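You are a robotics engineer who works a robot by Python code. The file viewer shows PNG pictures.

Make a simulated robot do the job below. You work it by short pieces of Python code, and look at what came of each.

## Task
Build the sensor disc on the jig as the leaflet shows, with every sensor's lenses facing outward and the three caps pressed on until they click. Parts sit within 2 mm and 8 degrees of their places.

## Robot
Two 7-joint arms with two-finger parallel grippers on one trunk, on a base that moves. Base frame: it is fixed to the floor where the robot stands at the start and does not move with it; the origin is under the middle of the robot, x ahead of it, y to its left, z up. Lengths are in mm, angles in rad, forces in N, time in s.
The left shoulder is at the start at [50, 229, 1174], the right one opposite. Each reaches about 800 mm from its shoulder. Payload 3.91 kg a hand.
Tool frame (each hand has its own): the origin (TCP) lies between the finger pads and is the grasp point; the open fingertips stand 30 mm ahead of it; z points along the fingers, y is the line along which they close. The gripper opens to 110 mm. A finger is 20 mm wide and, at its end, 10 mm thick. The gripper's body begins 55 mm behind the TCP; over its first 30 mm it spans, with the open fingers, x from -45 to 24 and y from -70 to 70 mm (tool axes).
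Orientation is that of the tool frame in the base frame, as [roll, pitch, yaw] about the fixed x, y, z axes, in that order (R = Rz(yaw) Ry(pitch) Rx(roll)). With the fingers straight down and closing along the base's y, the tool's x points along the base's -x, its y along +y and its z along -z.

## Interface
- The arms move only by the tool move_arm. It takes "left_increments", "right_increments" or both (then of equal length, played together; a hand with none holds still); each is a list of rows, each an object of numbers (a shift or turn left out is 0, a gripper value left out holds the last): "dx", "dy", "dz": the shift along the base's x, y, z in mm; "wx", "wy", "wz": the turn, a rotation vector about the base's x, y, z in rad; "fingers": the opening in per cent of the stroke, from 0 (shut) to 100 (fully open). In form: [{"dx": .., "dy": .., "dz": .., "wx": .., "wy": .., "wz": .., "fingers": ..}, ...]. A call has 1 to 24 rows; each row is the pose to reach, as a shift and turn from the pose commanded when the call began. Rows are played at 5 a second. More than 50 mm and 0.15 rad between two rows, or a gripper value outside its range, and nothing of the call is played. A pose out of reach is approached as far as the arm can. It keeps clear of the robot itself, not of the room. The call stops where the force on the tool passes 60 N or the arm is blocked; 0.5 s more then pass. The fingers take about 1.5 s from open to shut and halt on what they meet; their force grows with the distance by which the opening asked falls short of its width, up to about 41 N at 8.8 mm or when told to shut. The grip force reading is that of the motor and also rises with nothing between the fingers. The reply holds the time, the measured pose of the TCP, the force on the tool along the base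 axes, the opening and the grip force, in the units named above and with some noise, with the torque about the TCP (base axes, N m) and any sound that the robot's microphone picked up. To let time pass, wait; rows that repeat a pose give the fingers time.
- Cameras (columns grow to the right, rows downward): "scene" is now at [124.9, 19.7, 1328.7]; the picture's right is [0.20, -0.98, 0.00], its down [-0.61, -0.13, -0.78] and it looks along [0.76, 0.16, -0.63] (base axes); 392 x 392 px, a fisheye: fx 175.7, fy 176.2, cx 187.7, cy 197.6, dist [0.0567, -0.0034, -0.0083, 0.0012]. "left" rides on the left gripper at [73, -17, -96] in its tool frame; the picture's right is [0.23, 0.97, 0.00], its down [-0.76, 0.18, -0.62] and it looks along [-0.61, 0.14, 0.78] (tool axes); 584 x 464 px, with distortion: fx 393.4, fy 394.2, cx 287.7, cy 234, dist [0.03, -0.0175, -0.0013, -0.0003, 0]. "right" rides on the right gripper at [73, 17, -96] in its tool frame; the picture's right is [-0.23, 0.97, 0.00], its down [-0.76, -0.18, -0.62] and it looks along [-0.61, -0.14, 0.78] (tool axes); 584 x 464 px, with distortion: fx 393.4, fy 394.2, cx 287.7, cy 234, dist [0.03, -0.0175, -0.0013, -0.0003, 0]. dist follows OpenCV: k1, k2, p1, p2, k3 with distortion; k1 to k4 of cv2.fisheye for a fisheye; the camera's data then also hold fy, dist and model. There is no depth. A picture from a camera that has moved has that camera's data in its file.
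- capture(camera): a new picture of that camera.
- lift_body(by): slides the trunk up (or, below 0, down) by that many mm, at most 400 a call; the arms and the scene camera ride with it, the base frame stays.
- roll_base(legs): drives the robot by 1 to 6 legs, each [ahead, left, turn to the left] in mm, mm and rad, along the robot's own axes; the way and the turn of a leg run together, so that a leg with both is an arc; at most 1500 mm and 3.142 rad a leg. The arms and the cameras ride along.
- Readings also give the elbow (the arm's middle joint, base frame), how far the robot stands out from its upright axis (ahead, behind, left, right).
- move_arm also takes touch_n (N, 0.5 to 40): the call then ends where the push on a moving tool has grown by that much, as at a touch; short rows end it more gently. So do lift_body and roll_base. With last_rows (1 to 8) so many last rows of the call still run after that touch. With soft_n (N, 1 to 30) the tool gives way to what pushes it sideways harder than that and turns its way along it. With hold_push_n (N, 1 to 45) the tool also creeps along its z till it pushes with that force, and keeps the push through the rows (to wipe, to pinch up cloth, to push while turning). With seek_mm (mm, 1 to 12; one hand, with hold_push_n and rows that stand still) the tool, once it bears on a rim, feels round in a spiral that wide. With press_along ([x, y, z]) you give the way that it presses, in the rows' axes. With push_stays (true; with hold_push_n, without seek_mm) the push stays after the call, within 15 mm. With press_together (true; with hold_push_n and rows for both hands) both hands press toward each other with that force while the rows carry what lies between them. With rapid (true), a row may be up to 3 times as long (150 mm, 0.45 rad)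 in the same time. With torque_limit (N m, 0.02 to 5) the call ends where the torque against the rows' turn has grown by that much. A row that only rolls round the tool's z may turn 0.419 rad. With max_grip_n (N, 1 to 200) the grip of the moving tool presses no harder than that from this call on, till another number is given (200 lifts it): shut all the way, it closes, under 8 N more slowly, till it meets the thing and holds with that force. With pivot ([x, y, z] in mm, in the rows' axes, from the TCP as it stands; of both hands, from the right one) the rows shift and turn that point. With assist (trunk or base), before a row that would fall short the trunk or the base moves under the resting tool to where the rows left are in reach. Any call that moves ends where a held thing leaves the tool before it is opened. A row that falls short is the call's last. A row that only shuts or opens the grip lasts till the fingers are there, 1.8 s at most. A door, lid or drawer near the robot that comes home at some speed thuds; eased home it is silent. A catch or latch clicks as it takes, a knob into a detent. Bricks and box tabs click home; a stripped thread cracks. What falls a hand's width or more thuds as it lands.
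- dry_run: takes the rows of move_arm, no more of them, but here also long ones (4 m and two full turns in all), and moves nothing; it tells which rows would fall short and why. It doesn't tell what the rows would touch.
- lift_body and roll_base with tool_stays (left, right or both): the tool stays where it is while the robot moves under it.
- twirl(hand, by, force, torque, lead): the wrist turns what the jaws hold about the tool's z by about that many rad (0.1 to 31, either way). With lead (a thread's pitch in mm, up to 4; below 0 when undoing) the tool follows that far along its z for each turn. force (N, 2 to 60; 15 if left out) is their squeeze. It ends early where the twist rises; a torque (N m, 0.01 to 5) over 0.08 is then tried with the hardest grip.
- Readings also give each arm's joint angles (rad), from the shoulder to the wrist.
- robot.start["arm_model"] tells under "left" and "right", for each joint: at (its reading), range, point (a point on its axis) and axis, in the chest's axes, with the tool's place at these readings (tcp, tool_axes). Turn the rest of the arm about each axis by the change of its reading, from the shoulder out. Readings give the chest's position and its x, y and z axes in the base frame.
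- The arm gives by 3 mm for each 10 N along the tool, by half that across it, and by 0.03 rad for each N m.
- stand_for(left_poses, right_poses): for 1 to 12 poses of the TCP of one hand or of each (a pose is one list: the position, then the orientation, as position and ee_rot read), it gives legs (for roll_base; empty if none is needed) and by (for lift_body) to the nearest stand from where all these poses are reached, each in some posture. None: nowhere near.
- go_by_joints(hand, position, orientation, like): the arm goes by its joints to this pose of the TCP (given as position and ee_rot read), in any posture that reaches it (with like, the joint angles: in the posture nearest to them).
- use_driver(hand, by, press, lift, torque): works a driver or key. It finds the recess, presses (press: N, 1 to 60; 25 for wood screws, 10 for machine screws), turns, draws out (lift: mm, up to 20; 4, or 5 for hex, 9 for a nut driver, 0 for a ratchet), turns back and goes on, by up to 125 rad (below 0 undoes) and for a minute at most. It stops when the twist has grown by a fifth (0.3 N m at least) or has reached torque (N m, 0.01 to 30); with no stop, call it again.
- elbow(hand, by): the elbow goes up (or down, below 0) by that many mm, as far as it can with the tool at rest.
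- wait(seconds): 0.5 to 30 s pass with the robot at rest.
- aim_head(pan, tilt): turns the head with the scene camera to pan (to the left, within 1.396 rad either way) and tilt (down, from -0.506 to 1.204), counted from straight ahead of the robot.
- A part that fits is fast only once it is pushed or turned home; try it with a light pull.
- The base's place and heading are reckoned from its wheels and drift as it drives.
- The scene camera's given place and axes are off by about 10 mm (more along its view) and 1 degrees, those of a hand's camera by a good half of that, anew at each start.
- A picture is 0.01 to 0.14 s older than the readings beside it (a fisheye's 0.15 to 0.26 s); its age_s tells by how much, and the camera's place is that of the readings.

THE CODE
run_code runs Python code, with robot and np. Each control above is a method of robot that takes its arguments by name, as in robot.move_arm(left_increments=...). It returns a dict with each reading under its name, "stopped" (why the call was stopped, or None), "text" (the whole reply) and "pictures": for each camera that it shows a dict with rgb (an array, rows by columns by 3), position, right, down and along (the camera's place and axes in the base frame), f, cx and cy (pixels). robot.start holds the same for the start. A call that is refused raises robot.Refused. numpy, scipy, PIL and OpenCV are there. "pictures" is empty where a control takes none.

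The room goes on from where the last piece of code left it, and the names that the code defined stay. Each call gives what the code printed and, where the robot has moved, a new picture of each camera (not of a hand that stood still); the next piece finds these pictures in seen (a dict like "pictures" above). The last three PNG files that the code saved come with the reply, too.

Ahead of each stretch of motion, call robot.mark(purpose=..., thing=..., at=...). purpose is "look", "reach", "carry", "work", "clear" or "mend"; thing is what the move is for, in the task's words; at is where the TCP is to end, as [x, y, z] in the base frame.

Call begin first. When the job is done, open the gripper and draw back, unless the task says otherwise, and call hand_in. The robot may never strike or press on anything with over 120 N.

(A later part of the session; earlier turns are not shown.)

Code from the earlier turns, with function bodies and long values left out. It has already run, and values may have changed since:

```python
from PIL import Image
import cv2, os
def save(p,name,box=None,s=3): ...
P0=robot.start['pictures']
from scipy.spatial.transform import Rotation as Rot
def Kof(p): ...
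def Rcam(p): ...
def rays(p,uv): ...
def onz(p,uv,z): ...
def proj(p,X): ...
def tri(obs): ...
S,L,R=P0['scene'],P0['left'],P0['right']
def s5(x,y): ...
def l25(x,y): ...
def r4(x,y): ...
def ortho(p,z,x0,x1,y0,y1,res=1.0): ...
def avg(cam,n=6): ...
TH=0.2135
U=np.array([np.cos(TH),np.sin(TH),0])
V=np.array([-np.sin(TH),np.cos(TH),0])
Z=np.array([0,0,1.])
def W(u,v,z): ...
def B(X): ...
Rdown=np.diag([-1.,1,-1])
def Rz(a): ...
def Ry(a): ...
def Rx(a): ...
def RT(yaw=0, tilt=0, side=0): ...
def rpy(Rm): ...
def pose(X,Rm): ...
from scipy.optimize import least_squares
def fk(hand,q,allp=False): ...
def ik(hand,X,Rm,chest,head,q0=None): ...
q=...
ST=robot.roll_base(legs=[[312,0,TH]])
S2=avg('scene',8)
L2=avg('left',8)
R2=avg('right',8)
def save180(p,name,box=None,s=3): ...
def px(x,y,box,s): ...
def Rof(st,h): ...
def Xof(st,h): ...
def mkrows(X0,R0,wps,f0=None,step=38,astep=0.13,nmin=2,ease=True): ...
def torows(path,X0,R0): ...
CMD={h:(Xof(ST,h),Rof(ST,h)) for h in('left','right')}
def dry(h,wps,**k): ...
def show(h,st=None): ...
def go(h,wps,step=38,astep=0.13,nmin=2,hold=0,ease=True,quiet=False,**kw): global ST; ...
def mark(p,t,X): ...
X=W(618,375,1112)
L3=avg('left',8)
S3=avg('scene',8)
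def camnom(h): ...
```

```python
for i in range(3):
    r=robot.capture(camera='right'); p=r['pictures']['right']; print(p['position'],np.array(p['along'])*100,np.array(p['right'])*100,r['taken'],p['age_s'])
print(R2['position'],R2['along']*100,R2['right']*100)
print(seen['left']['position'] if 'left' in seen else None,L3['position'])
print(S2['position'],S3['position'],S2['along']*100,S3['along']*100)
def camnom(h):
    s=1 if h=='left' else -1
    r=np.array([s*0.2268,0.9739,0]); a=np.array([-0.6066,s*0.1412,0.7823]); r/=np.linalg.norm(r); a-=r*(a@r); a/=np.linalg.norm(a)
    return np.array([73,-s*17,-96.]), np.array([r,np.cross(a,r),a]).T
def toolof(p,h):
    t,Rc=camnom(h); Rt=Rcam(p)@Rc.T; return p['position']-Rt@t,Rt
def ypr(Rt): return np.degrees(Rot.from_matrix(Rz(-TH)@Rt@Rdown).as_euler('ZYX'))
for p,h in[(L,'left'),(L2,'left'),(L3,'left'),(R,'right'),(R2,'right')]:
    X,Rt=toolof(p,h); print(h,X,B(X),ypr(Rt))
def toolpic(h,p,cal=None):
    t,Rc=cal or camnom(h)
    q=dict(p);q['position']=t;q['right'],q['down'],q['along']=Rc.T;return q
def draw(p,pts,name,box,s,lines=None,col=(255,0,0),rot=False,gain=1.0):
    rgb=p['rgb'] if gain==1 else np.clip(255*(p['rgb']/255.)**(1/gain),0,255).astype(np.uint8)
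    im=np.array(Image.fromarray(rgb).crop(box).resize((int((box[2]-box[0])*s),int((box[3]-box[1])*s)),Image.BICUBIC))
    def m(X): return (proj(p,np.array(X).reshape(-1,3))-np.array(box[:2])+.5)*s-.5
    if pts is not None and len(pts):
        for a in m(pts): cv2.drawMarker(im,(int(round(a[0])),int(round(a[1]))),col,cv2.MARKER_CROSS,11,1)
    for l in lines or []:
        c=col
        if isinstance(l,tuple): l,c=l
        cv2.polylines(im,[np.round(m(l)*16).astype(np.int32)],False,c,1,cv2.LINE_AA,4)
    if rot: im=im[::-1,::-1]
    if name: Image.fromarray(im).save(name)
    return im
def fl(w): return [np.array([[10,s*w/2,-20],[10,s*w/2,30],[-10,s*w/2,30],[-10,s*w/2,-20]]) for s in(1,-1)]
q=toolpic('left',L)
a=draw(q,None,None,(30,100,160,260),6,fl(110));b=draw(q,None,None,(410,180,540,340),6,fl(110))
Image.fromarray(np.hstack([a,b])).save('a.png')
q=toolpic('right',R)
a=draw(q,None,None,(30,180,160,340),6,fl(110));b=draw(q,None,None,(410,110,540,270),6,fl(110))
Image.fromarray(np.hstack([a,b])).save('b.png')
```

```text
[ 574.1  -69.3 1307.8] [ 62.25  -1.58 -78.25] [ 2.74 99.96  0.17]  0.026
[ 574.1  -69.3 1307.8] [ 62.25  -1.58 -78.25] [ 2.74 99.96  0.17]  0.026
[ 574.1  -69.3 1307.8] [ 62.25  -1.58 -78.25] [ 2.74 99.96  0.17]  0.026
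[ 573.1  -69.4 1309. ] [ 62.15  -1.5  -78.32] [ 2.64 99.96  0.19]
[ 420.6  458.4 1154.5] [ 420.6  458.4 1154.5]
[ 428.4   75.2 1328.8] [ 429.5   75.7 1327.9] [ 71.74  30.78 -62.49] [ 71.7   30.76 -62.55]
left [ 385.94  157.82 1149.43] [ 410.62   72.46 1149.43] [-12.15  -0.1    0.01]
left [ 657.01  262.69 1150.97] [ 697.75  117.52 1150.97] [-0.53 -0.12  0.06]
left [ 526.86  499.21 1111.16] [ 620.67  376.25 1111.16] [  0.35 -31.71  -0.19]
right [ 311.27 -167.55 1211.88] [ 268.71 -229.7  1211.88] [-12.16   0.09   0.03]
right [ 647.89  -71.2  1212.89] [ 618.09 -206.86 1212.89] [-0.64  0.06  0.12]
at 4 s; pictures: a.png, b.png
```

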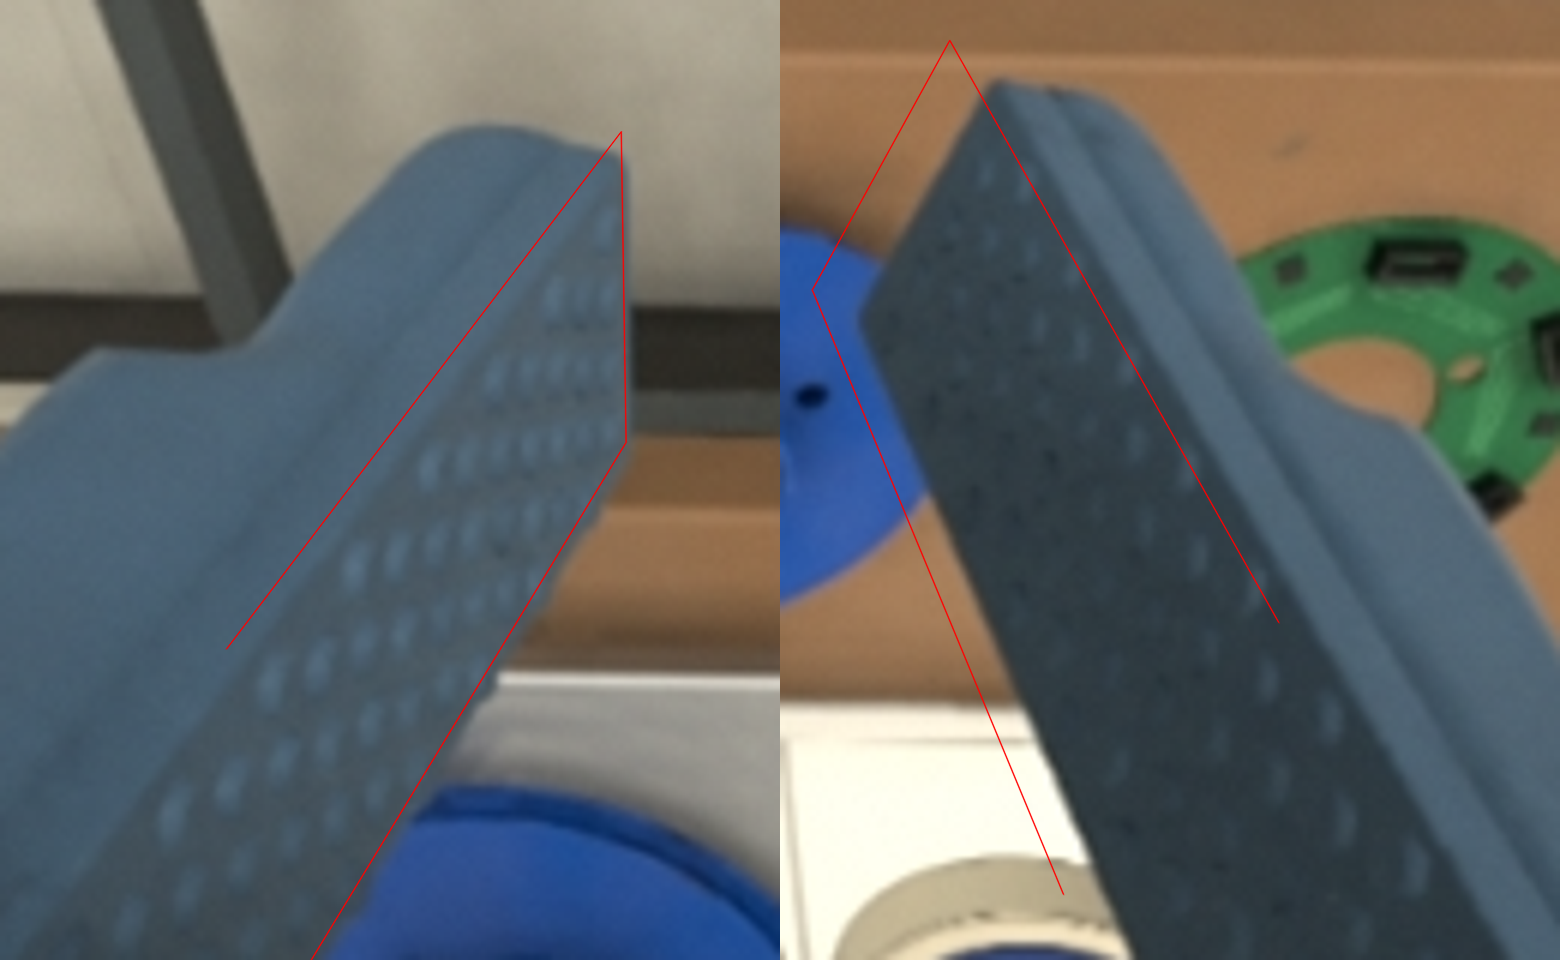

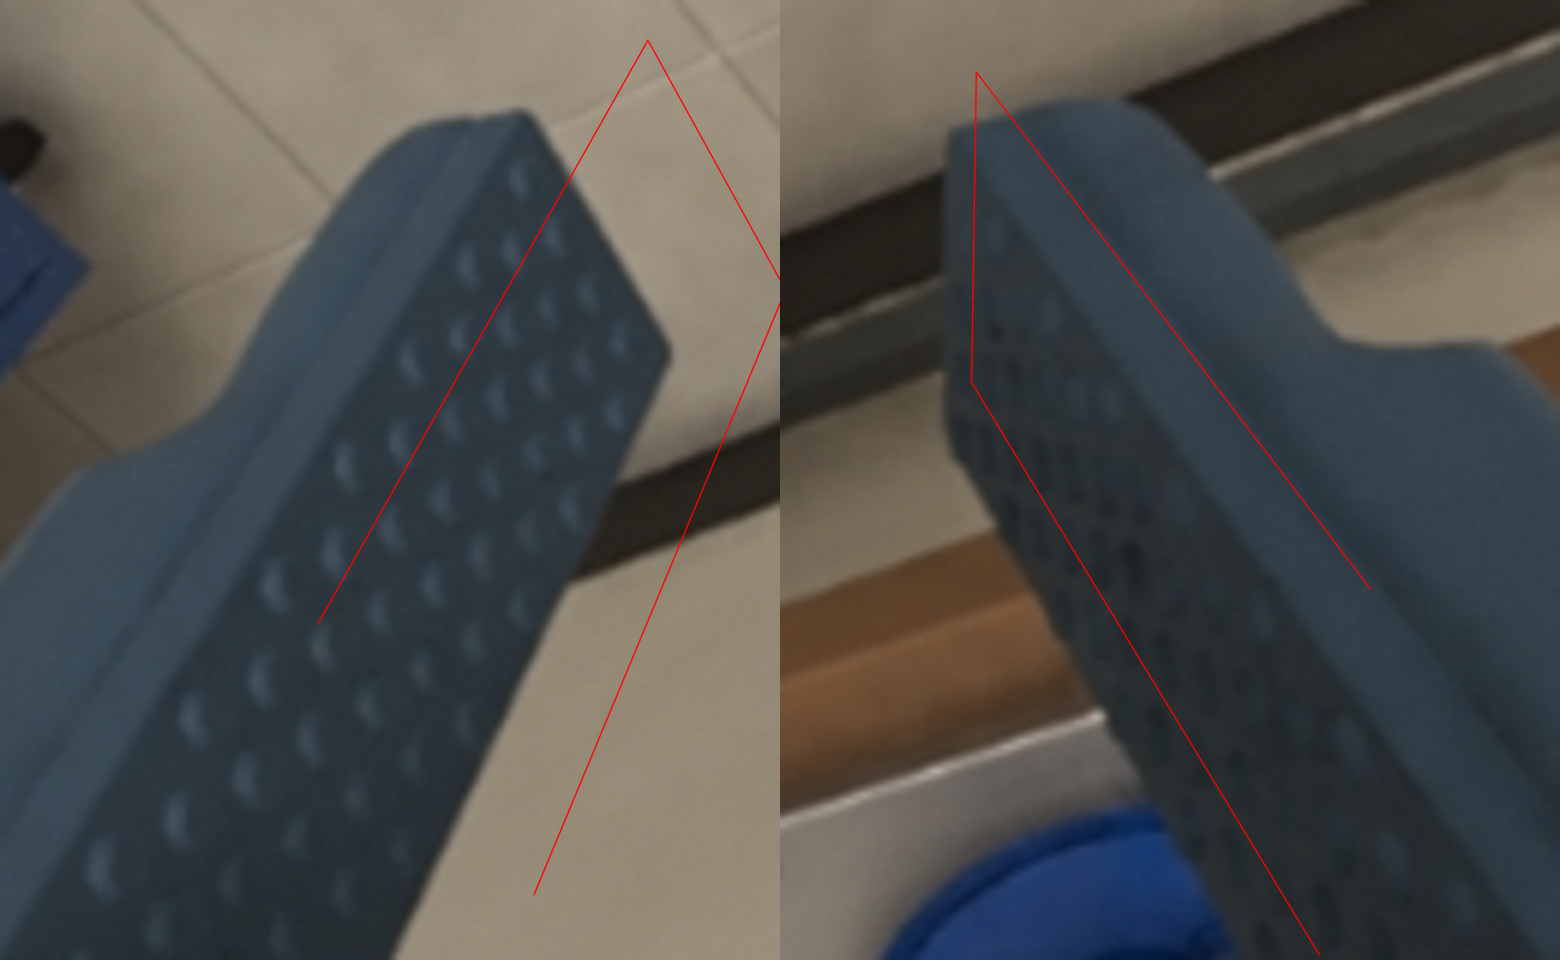

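```python
from scipy import ndimage as ndi
def grid(p,box,s,gain=1.0,stepg=10):
    im=draw(p,None,None,box,s,gain=gain).copy()
    for x in range((box[0]//stepg+1)*stepg,box[2],stepg):
        X=int((x-box[0]+.5)*s); cv2.line(im,(X,0),(X,8),(255,255,0),1); cv2.putText(im,str(x),(X-12,20),0,.4,(255,255,0))
    for y in range((box[1]//stepg+1)*stepg,box[3],stepg):
        Y=int((y-box[1]+.5)*s); cv2.line(im,(0,Y),(8,Y),(255,255,0),1); cv2.putText(im,str(y),(10,Y+4),0,.4,(255,255,0))
    return im
def edgepts(img,a,b,n=12,w=3.0):
    a=np.array(a,float);b=np.array(b,float);t=(b-a)/np.linalg.norm(b-a);nr=np.array([-t[1],t[0]])
    out=[];ss=np.arange(-w,w+.01,.1);I=img.astype(float)
    for k in np.linspace(0,1,n):
        c=a+(b-a)*k;P=c+ss[:,None]*nr
        v=np.stack([ndi.map_coordinates(I[...,j],[P[:,1],P[:,0]],order=1) for j in range(3)],1)
        g=np.linalg.norm(ndi.gaussian_filter1d(v,6,axis=0,order=1,mode='nearest'),axis=1)
        out.append(P[np.argmax(g)])
    return np.array(out)
def fitline(P):
    c=P.mean(0);d=np.linalg.svd(P-c)[2][0];return c,d
def inter(l1,l2):
    t=np.linalg.solve(np.array([l1[1],-l2[1]]).T,l2[0]-l1[0]);return l1[0]+t[0]*l1[1]
ims=[grid(L,(130,345,180,395),10,1.6),grid(L,(472,390,522,440),10,1.6),grid(R,(18,414,68,464),10,1.6),grid(R,(385,378,435,428),10,1.6)]
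Image.fromarray(np.vstack([np.hstack(ims[:2]),np.hstack(ims[2:])])).save('a.png')
ims=[grid(L3,(95,110,165,200),9),grid(L3,(410,180,480,270),9),]
Image.fromarray(np.hstack(ims)).save('b.png')
ims=[grid(R2,(90,185,160,275),9,1.3),grid(R2,(420,110,490,200),9,1.3),]
Image.fromarray(np.hstack(ims)).save('c.png')
```

```text
at 4 s; pictures: a.png, b.png, c.png
```

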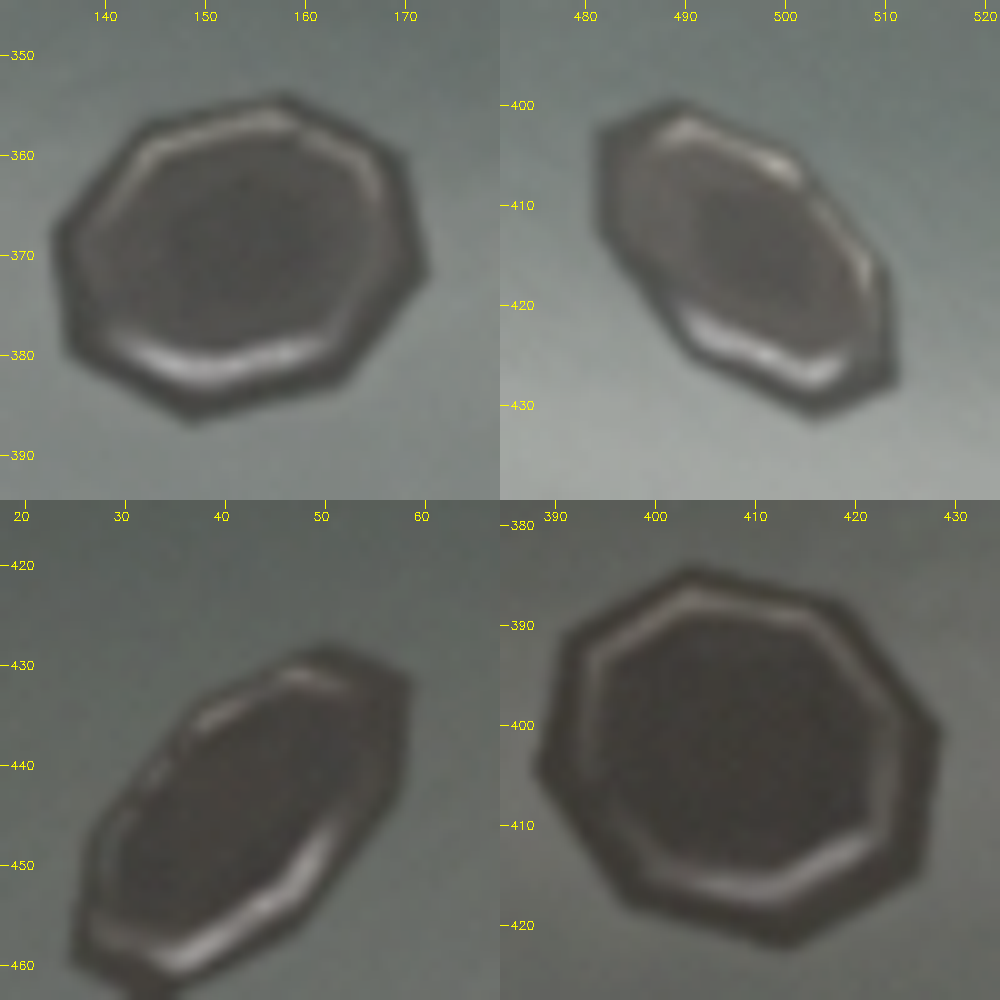

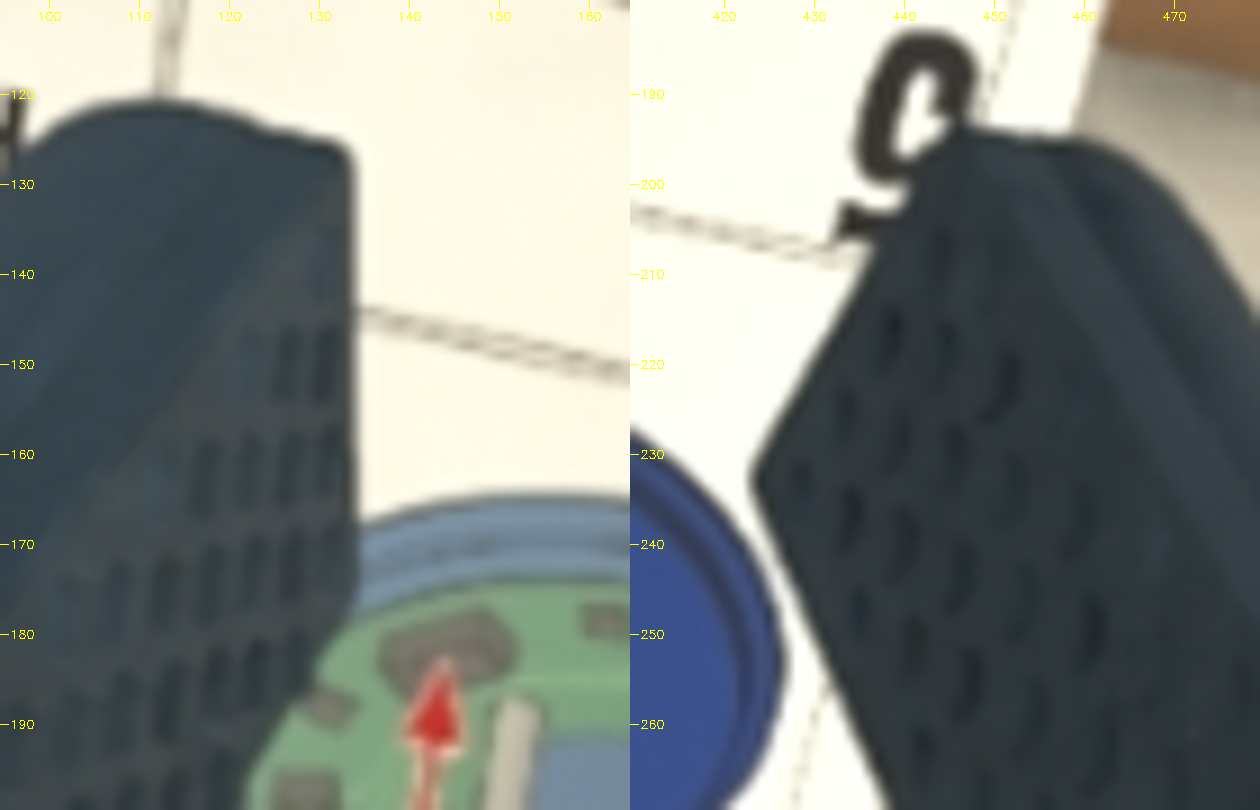

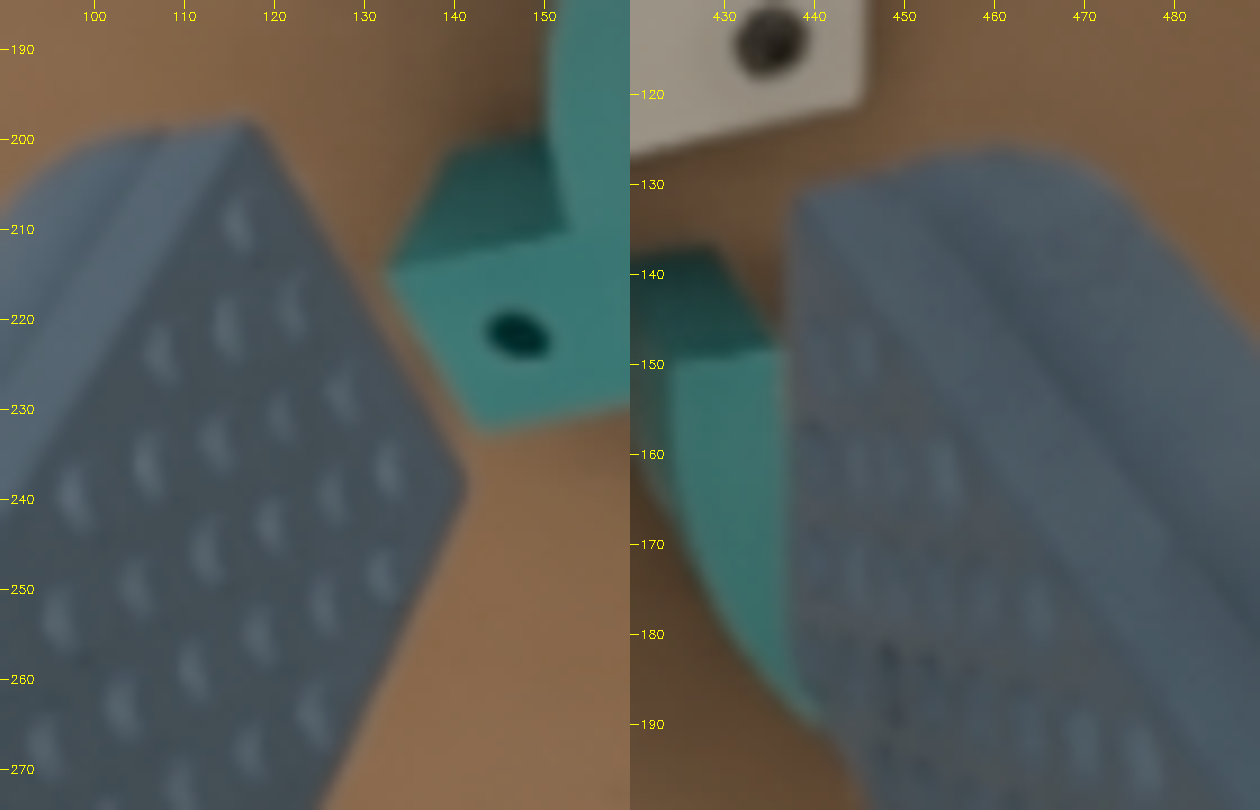

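```python
Kh=Kof(L);Dh=np.array(L['dist'],float)
def pj(c):
    c=np.atleast_2d(c);x=c[:,0]/c[:,2];y=c[:,1]/c[:,2];r2=x*x+y*y;k1,k2,p1,p2,k3=Dh
    g=1+k1*r2+k2*r2*r2
    return np.c_[Kh[0,0]*(x*g+2*p1*x*y+p2*(r2+2*x*x))+Kh[0,2],Kh[1,1]*(y*g+p1*(r2+2*y*y)+2*p2*x*y)+Kh[1,2]]
def und(uv):
    n=cv2.undistortPoints(np.array(uv,float).reshape(-1,1,2),Kh,Dh).reshape(-1,2);return np.c_[n,np.ones(len(n))]
def rod(w): return cv2.Rodrigues(np.array(w,float))[0]
FC=[('left',1,-1,110,(134.0,125.3)),('left',-1,-1,110,(134.6,176.7)),('left',1,1,110,(445.5,193.0)),('left',-1,1,110,(422.5,232.7)),
    ('right',1,-1,110,(117.7,197.3)),('right',-1,-1,110,(141.9,238.5)),('right',1,1,110,(437.3,131.2)),('right',-1,1,110,(436.6,183.5))]
SC=[('left',-1,(153.5,370.1)),('left',1,(495.9,415.4)),('right',-1,(41.5,445.3)),('right',1,(408.2,403.0))]
BE={'left':und(edgepts(L2['rgb'],(75,306),(455,362),20,5)),'right':und(edgepts(R2['rgb'],(85,387),(505,329),20,5))}
FE=[('left',1,und(edgepts(L2['rgb'],(426,240),(474,353),14,4))),('right',-1,und(edgepts(R2['rgb'],(138,247),(78,377),14,4)))]
def calof(x,h):
    t,Rc=camnom(h);o=0 if h=='left' else 6
    return t+x[o:o+3],rod(x[o+3:o+6]/1000)@Rc
def toolres(x):
    C={h:calof(x,h) for h in('left','right')}
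    a,zt,g,sx,sy,sz,ex,ez=x[12:20];r=[]
    for h,i,j,w,uv in FC:
        t,Rc=C[h];r+=list((pj((np.array([i*a,j*(w/2+g),zt])-t)@Rc)[0]-uv)/0.6)
    for h,j,uv in SC:
        t,Rc=C[h];r+=list((pj((np.array([sx,j*sy,sz])-t)@Rc)[0]-uv)/0.5)
    def lr(h,P,d,N,sg):
        t,Rc=C[h];n=np.cross((P-t)@Rc,d@Rc);n/=np.linalg.norm(n[:2]);return list(N@n*393/sg)
    for h in BE: r+=lr(h,np.array([ex,0,ez]),np.array([0,1.,0]),BE[h],1.0)
    for h,j,N in FE: r+=lr(h,np.array([-a,j*(55+g),0]),np.array([0,0,1.]),N,1.5)
    for o in(0,6): r+=list(x[o:o+3]/3.5)+list(x[o+3:o+6]/8)
    r+=[(a-10)/.5,(zt-30)/.5,g/.2,(sx-24)/3,(ex-22)/4,(ez+57)/4]
    return np.array(r)
x0=np.r_[np.zeros(12),10,30,0,24,25,-70,22,-57]
s=least_squares(toolres,x0);XC=s.x;print(XC);print(s.fun);print(np.sqrt(np.diag(np.linalg.inv(s.jac.T@s.jac))))
```

```text
[ -1.    -1.19   3.28   3.49   2.53  -1.73  -2.14   3.86   7.88  -0.12   3.84  -3.49   9.65  29.74   0.11  23.12  24.84 -63.22  22.89 -54.63]
[ 0.23  0.66  0.16 -0.36 -0.15 -1.09 -0.52  0.44 -0.57 -0.11  0.07  0.25  0.01  0.37  0.34 -0.48 -0.08  0.26  0.14 -0.14  0.1   0.21 -0.1  -0.3
  0.01 -0.04  0.11  0.15 -0.01  0.03  0.05  0.07  0.07  0.16  0.14  0.11  0.07  0.21  0.15  0.47  0.19  0.3   0.31 -2.56  0.14  0.16  0.19  0.01
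  0.13  0.04  0.04  0.02  0.09  0.05 -0.01  0.1   0.01 -0.11 -0.14 -0.08 -0.13 -0.19 -0.25 -0.12  0.02 -0.2   0.04  0.08  0.05 -0.18 -0.08 -0.05
  0.04  0.01 -0.03  0.06  0.08  0.11  0.09  0.04 -0.01  0.01 -0.03 -0.07  0.02 -0.01 -0.05 -0.08 -0.11 -0.14 -0.11 -0.07 -0.29 -0.34  0.94  0.44
  0.32 -0.22 -0.61  1.1   2.25 -0.02  0.48 -0.44 -0.71 -0.53  0.53 -0.29  0.22  0.59]
[0.47 0.38 0.71 1.79 3.52 2.04 0.46 0.43 0.71 1.91 3.52 2.37 0.08 0.49 0.2  0.59 0.33 0.7  1.26 1.09]
at 4 s; pictures: none, as the robot has not moved
```

```python
def cal(p,h=None,x=None):
    h=h or p['hand']
    X,Rt=(p['X'],p['Rt']) if 'X' in p else toolof(p,h)
    t,Rc=calof(XC if x is None else x,h);q=dict(p);q['X']=X;q['Rt']=Rt;q['hand']=h
    q['position']=X+Rt@t;q['right'],q['down'],q['along']=(Rt@Rc).T;return q
def intool(p):
    return toolpic(p['hand'],p,calof(XC,p['hand']))
LOG=[]
def snap(h,n=6):
    p=cal(avg(h,n),h);p['st']={k:v for k,v in ST.items() if k!='pictures'};p['cmd']=CMD[h];p['Xr']=p['X'];p['Rr']=p['Rt'];LOG.append(p);return p
L2=cal(L2,'left');L3=cal(L3,'left');R2=cal(R2,'right');L0=cal(L,'left');R0=cal(R,'right')
L3['st']=dict(ST)
print(tri([(L2,(70.5,44.5)),(R2,px(929,572,(250,0),5))]))
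for nm,o in [('leafBR',[(L0,l25(831,741)),(L2,(298.3,91.3))]),('BL',[(L0,l25(465,751)),(L2,(70.5,44.5))]),('BR',[(R0,r4(1033,447)),(R2,px(329,710,(250,0),5))])]:
    X,e=tri(o);print(nm,B(X),e)
print('pcb holes',B(onz(L2,[px(*a,(330,0),6) for a in [(1238,116),(1213,438),(1522,195)]],862)))
yaw=np.radians(30)
X=W(660-22*np.cos(yaw),349-22*np.sin(yaw),985)
mark("reach","circuit board",W(660,349,894))
go('left',[(X,RT(yaw))])
L4=snap('left')
save(L4,'a.png',(100,0,500,260),4)
```

```text
(array([746.8 ,  95.75, 873.24]), [0.7, 0.7])
leafBR [749.38 138.22 860.67] [0.8, 0.8]
BL [751.91 -65.91 869.95] [0.4, 0.4]
BR [ 749.77 -199.35  873.21] [1.0, 1.0]
pcb holes [[645.88 321.33 862.  ]
 [685.86 344.18 862.  ]
 [646.05 367.61 862.  ]]
left t 6.2 pos [641.73 338.21 982.9 ] cmd [640.95 338.   985.  ] ypr [30.31  0.11  0.21] F [-0.24  0.77  0.1 ] T [-0.03 -0.    0.  ] w 110.1 gf 0.0 stop None
    ["left joints allow a turn about the tool's z of: [1.047, -4.887]"]
at 6 s; pictures: scene, left, a.png
```

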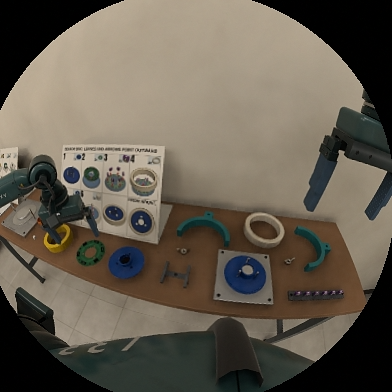

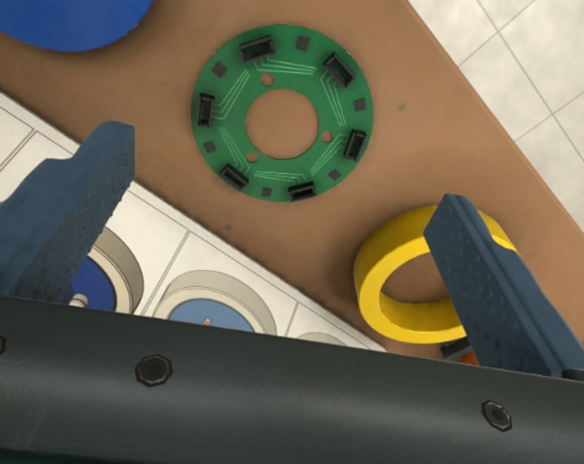

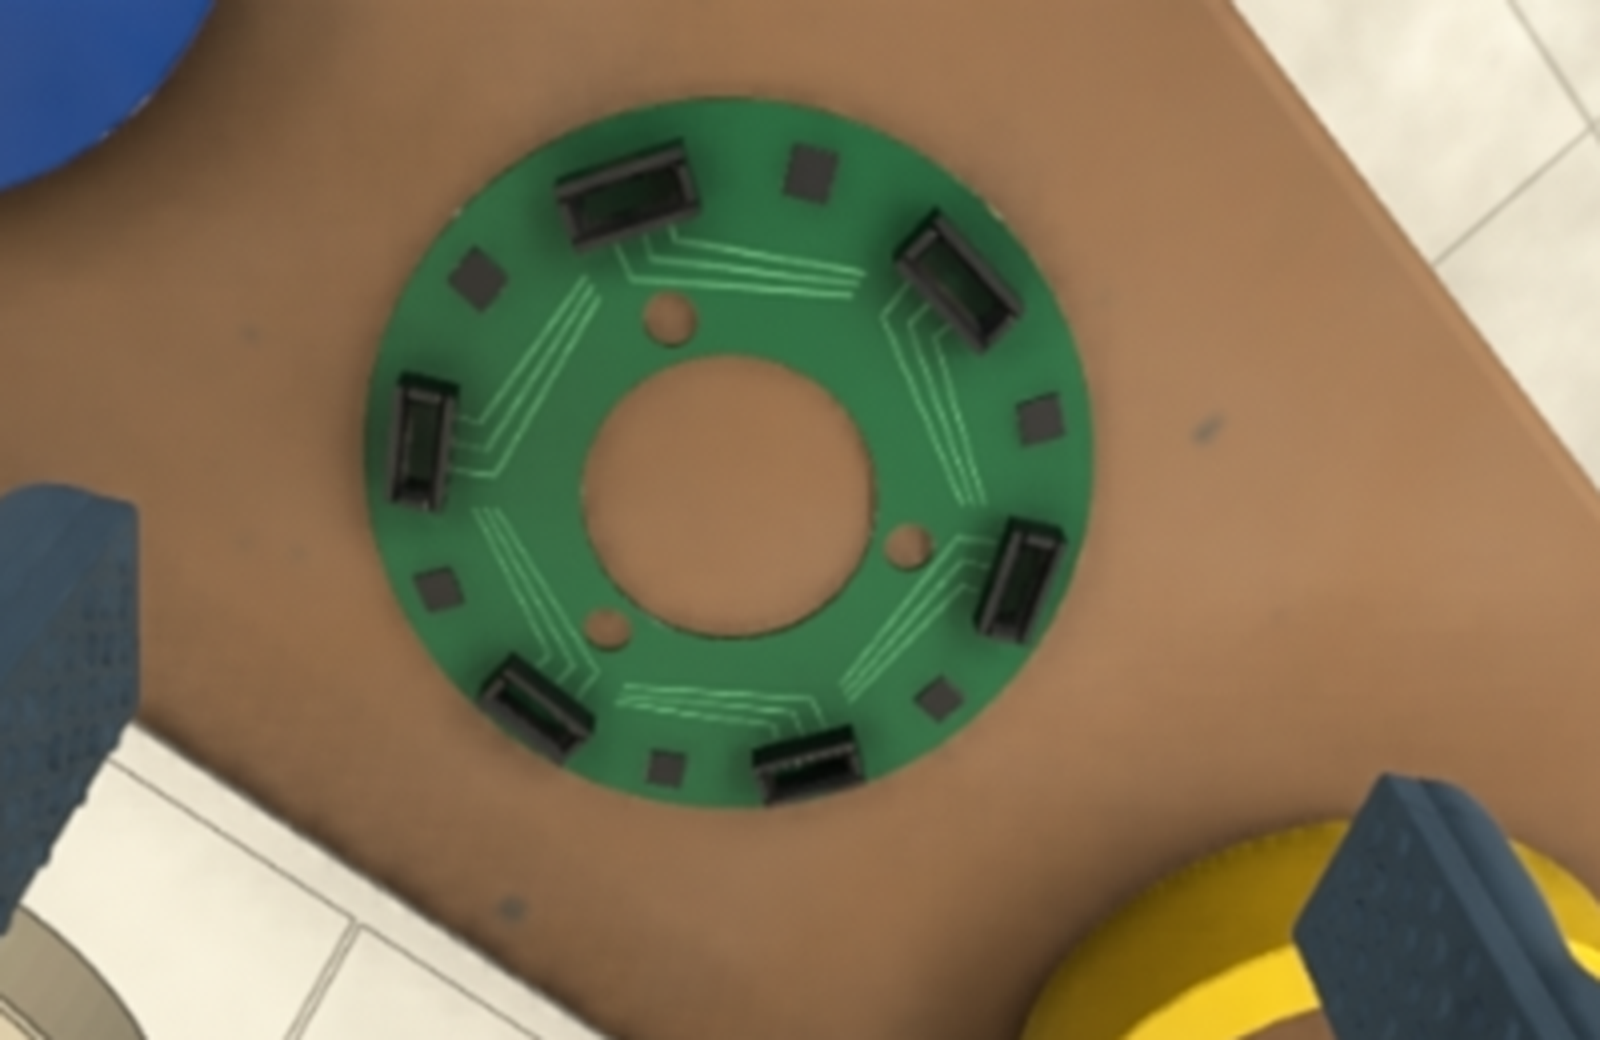

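```python
def orthoB(p,z,uc,vc,half,res=0.1,gain=1.0):
    n=int(2*half/res);us=uc+half-(np.arange(n)+.5)*res;vs=vc+half-(np.arange(n)+.5)*res
    Ug,Vg=np.meshgrid(us,vs,indexing='ij')
    P=Ug.reshape(-1,1)*U+Vg.reshape(-1,1)*V+z*Z
    uv=(pj((P-p['position'])@Rcam(p)) if p.get('model')!='fisheye' else proj(p,P)).astype(np.float32)
    rgb=p['rgb'] if gain==1 else np.clip(255*(p['rgb']/255.)**(1/gain),0,255).astype(np.uint8)
    return cv2.remap(rgb,uv[:,0].reshape(n,n),uv[:,1].reshape(n,n),cv2.INTER_CUBIC)
def l4(x,y): return px(x,y,(100,0),4)
def l2(x,y): return px(x,y,(330,0),6)
for nm,a,b in [('h-120',(670,319),(1238,116)),('h0',(607,629),(1213,438)),('chip-90',(478,279),(1052,183)),('chip-30',(438,589),(1040,486)),('chip30',(665,768),(1296,549))]:
    X,e=tri([(L4,l4(*a)),(L2,l2(*b))]);print(nm,B(X),e)
Image.fromarray(orthoB(L4,863,659,345,60,0.1,1.4)).save('a.png')
Image.fromarray(orthoB(L4,868,659,345,60,0.1,1.8)).save('b.png')
print(B(L4['X']),ypr(L4['Rt']))
def fkw(st,h):
    X,Rm=fk(h,st[h+'_joint angles']);return X,Rm
for st in (robot.start,L3['st'],L4['st']):
    X,Rm=fkw(st,'left');A=np.array(st['chest axes']).T
    print(B(A@X+st['chest position']),ypr(A@Rm),B(Xof(st,'left')),ypr(Rof(st,'left')),st['chest position'])
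```

```text
h-120 [645.88 323.58 857.86] [0.2, 0.2]
h0 [686.57 346.83 858.01] [0.1, 0.1]
chip-90 [659.27 301.61 859.19] [0.3, 0.3]
chip-30 [698.56 323.96 859.11] [0.0, 0.0]
chip30 [698.85 369.56 858.63] [0.1, 0.1]
[642.2  337.4  984.57] [30.24  0.08  0.21]
[ 409.61   73.29 1150.48] [-12.16  -0.04   0.01] [ 409.44   73.82 1150.8 ] [-12.2   -0.17   0.03] [-0.7, 0.2, 1174.0]
[ 619.41  376.92 1111.45] [  0.34 -31.68  -0.18] [ 620.24  376.43 1112.1 ] [  0.29 -31.63  -0.21] [311.2, 31.2, 1172.6]
[641.82 338.63 983.22] [30.28  0.1   0.21] [641.73 338.21 982.9 ] [30.31  0.11  0.21] [311.4, 31.1, 1172.6]
at 6 s; pictures: a.png, b.png
```

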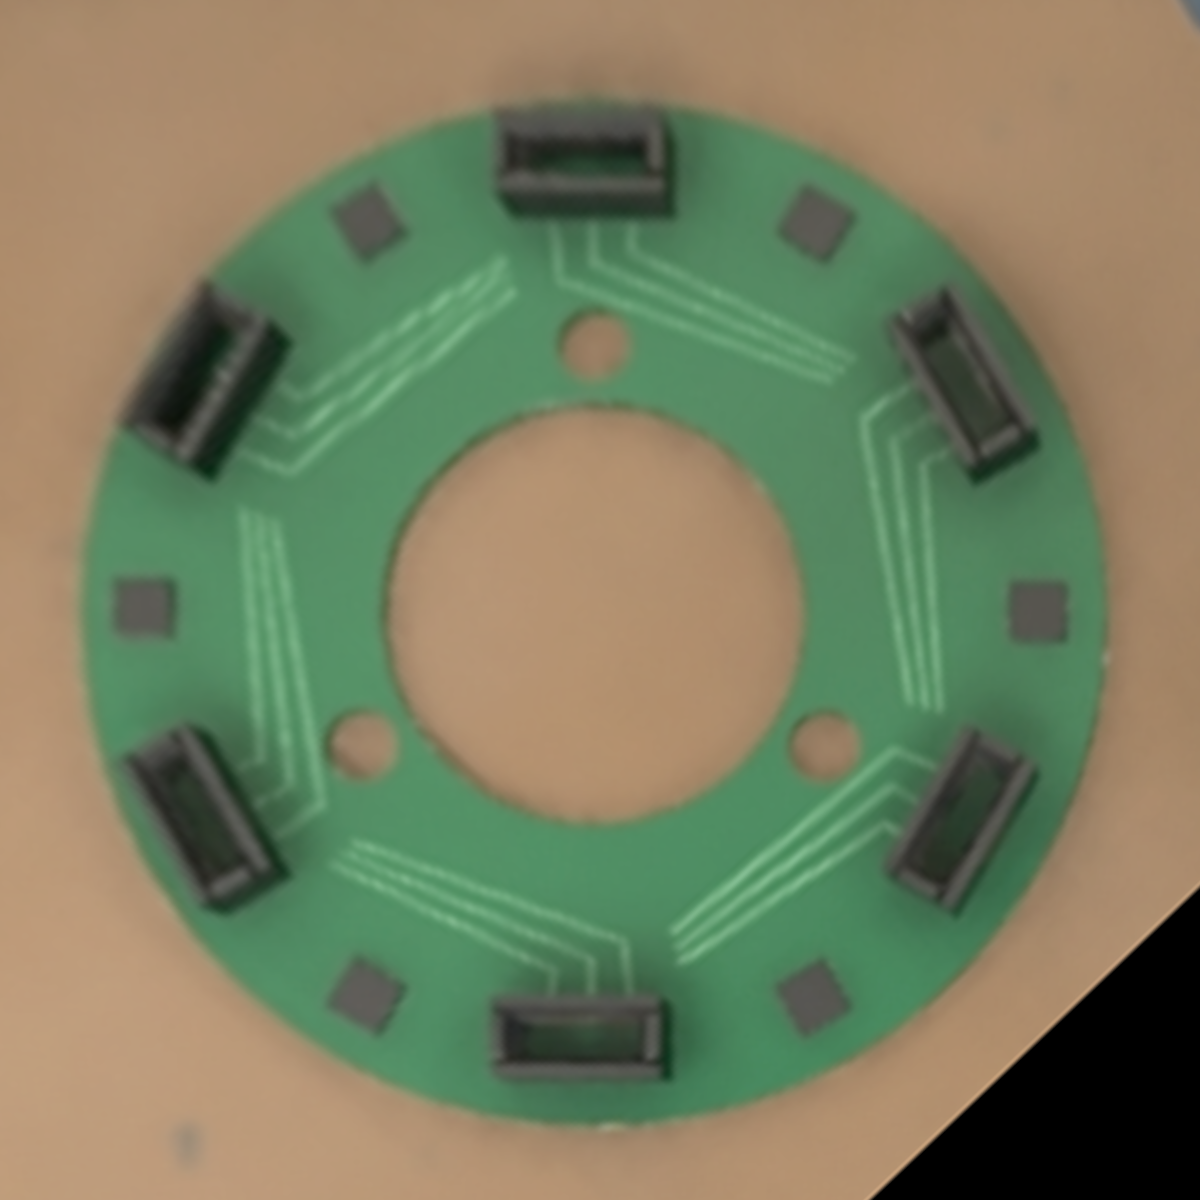

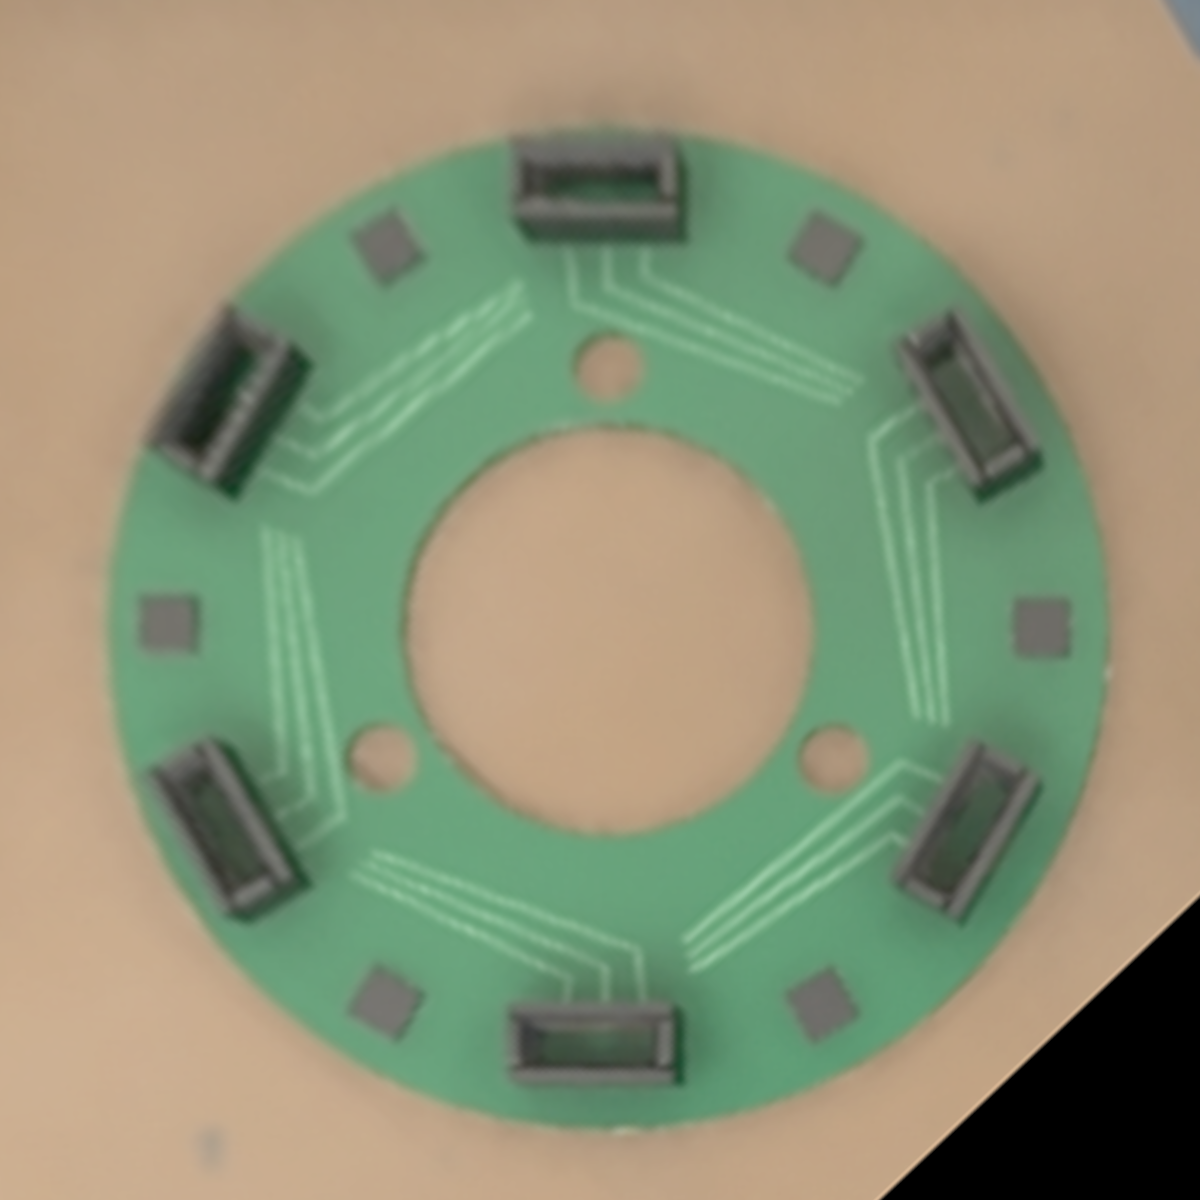

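```python
SLOG=[L3['st'],L4['st']]
def chestpose():
    c=np.mean([s['chest position'] for s in SLOG],0);A=np.mean([np.array(s['chest axes']).T for s in SLOG],0)
    u_,_,vt=np.linalg.svd(A);return c,u_@vt
def fkpose(st,h):
    c,A=chestpose();X,Rm=fk(h,st[h+'_joint angles']);u_,_,vt=np.linalg.svd(A@Rm);return A@X+c,u_@vt
def show(h,st=None):
    st=st or ST
    Xf,Rf=fkpose(st,h)
    print(h,'t',st['t'],'pos',B(Xof(st,h)),'fk',B(Xf),'cmd',B(CMD[h][0]),'ypr',ypr(Rf),'F',B(st[h+'_contact_force']),'T',B(st[h+'_torque']),'w',st[h+'_grip_width'],'gf',st[h+'_grip_force'],'chz',st['chest position'][2],'stop',st['stopped'])
    ex=[l for l in st['text'].split('\n') if not l.startswith(('left_','right_','t:','trunk','robot x','stands','chest','head pan','left joints','right joints'))]
    if ex: print('   ',ex)
def go2(W_,step=38,astep=0.13,nmin=2,hold=0,ease=True,quiet=False,**kw):
    global ST
    paths={h:mkrows(*CMD[h],w,step=step,astep=astep,nmin=nmin,ease=ease) for h,w in W_.items()}
    n=max(len(p) for p in paths.values())+hold
    for h in paths: paths[h]+=[paths[h][-1]]*(n-len(paths[h]))
    nch=int(np.ceil(n/24)); per=int(np.ceil(n/nch))
    for c in range(nch):
        ch={h:p[c*per:(c+1)*per] for h,p in paths.items()}
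        ST=robot.move_arm(**{h+'_increments':torows(ch[h],*CMD[h]) for h in ch},**kw);SLOG.append(ST)
        if ST['stopped']:
            for h in ch: CMD[h]=fkpose(ST,h)
            break
        for h in ch: CMD[h]=(ch[h][-1][0],ch[h][-1][1])
    if not quiet or ST['stopped']:
        for h in paths: show(h)
    return ST
def go(h,wps,**k): return go2({h:wps},**k)
def sync(h): CMD[h]=fkpose(ST,h)
sync('left');sync('right')
go('left',[(W(659,345.5,908),RT(np.radians(30)),101)])
L5=snap('left')
save(L5,'a.png',(100,0,500,320),4)
```

```text
left t 7.4 pos [658.76 344.54 909.8 ] fk [658.22 344.47 909.3 ] cmd [659.  345.5 908. ] ypr [29.78 -0.21  0.02] F [ 0.    1.43 -0.3 ] T [ 0.03 -0.02  0.02] w 101.0 gf 0.0 chz 1172.6 stop None
at 7 s; pictures: scene, left, a.png
```

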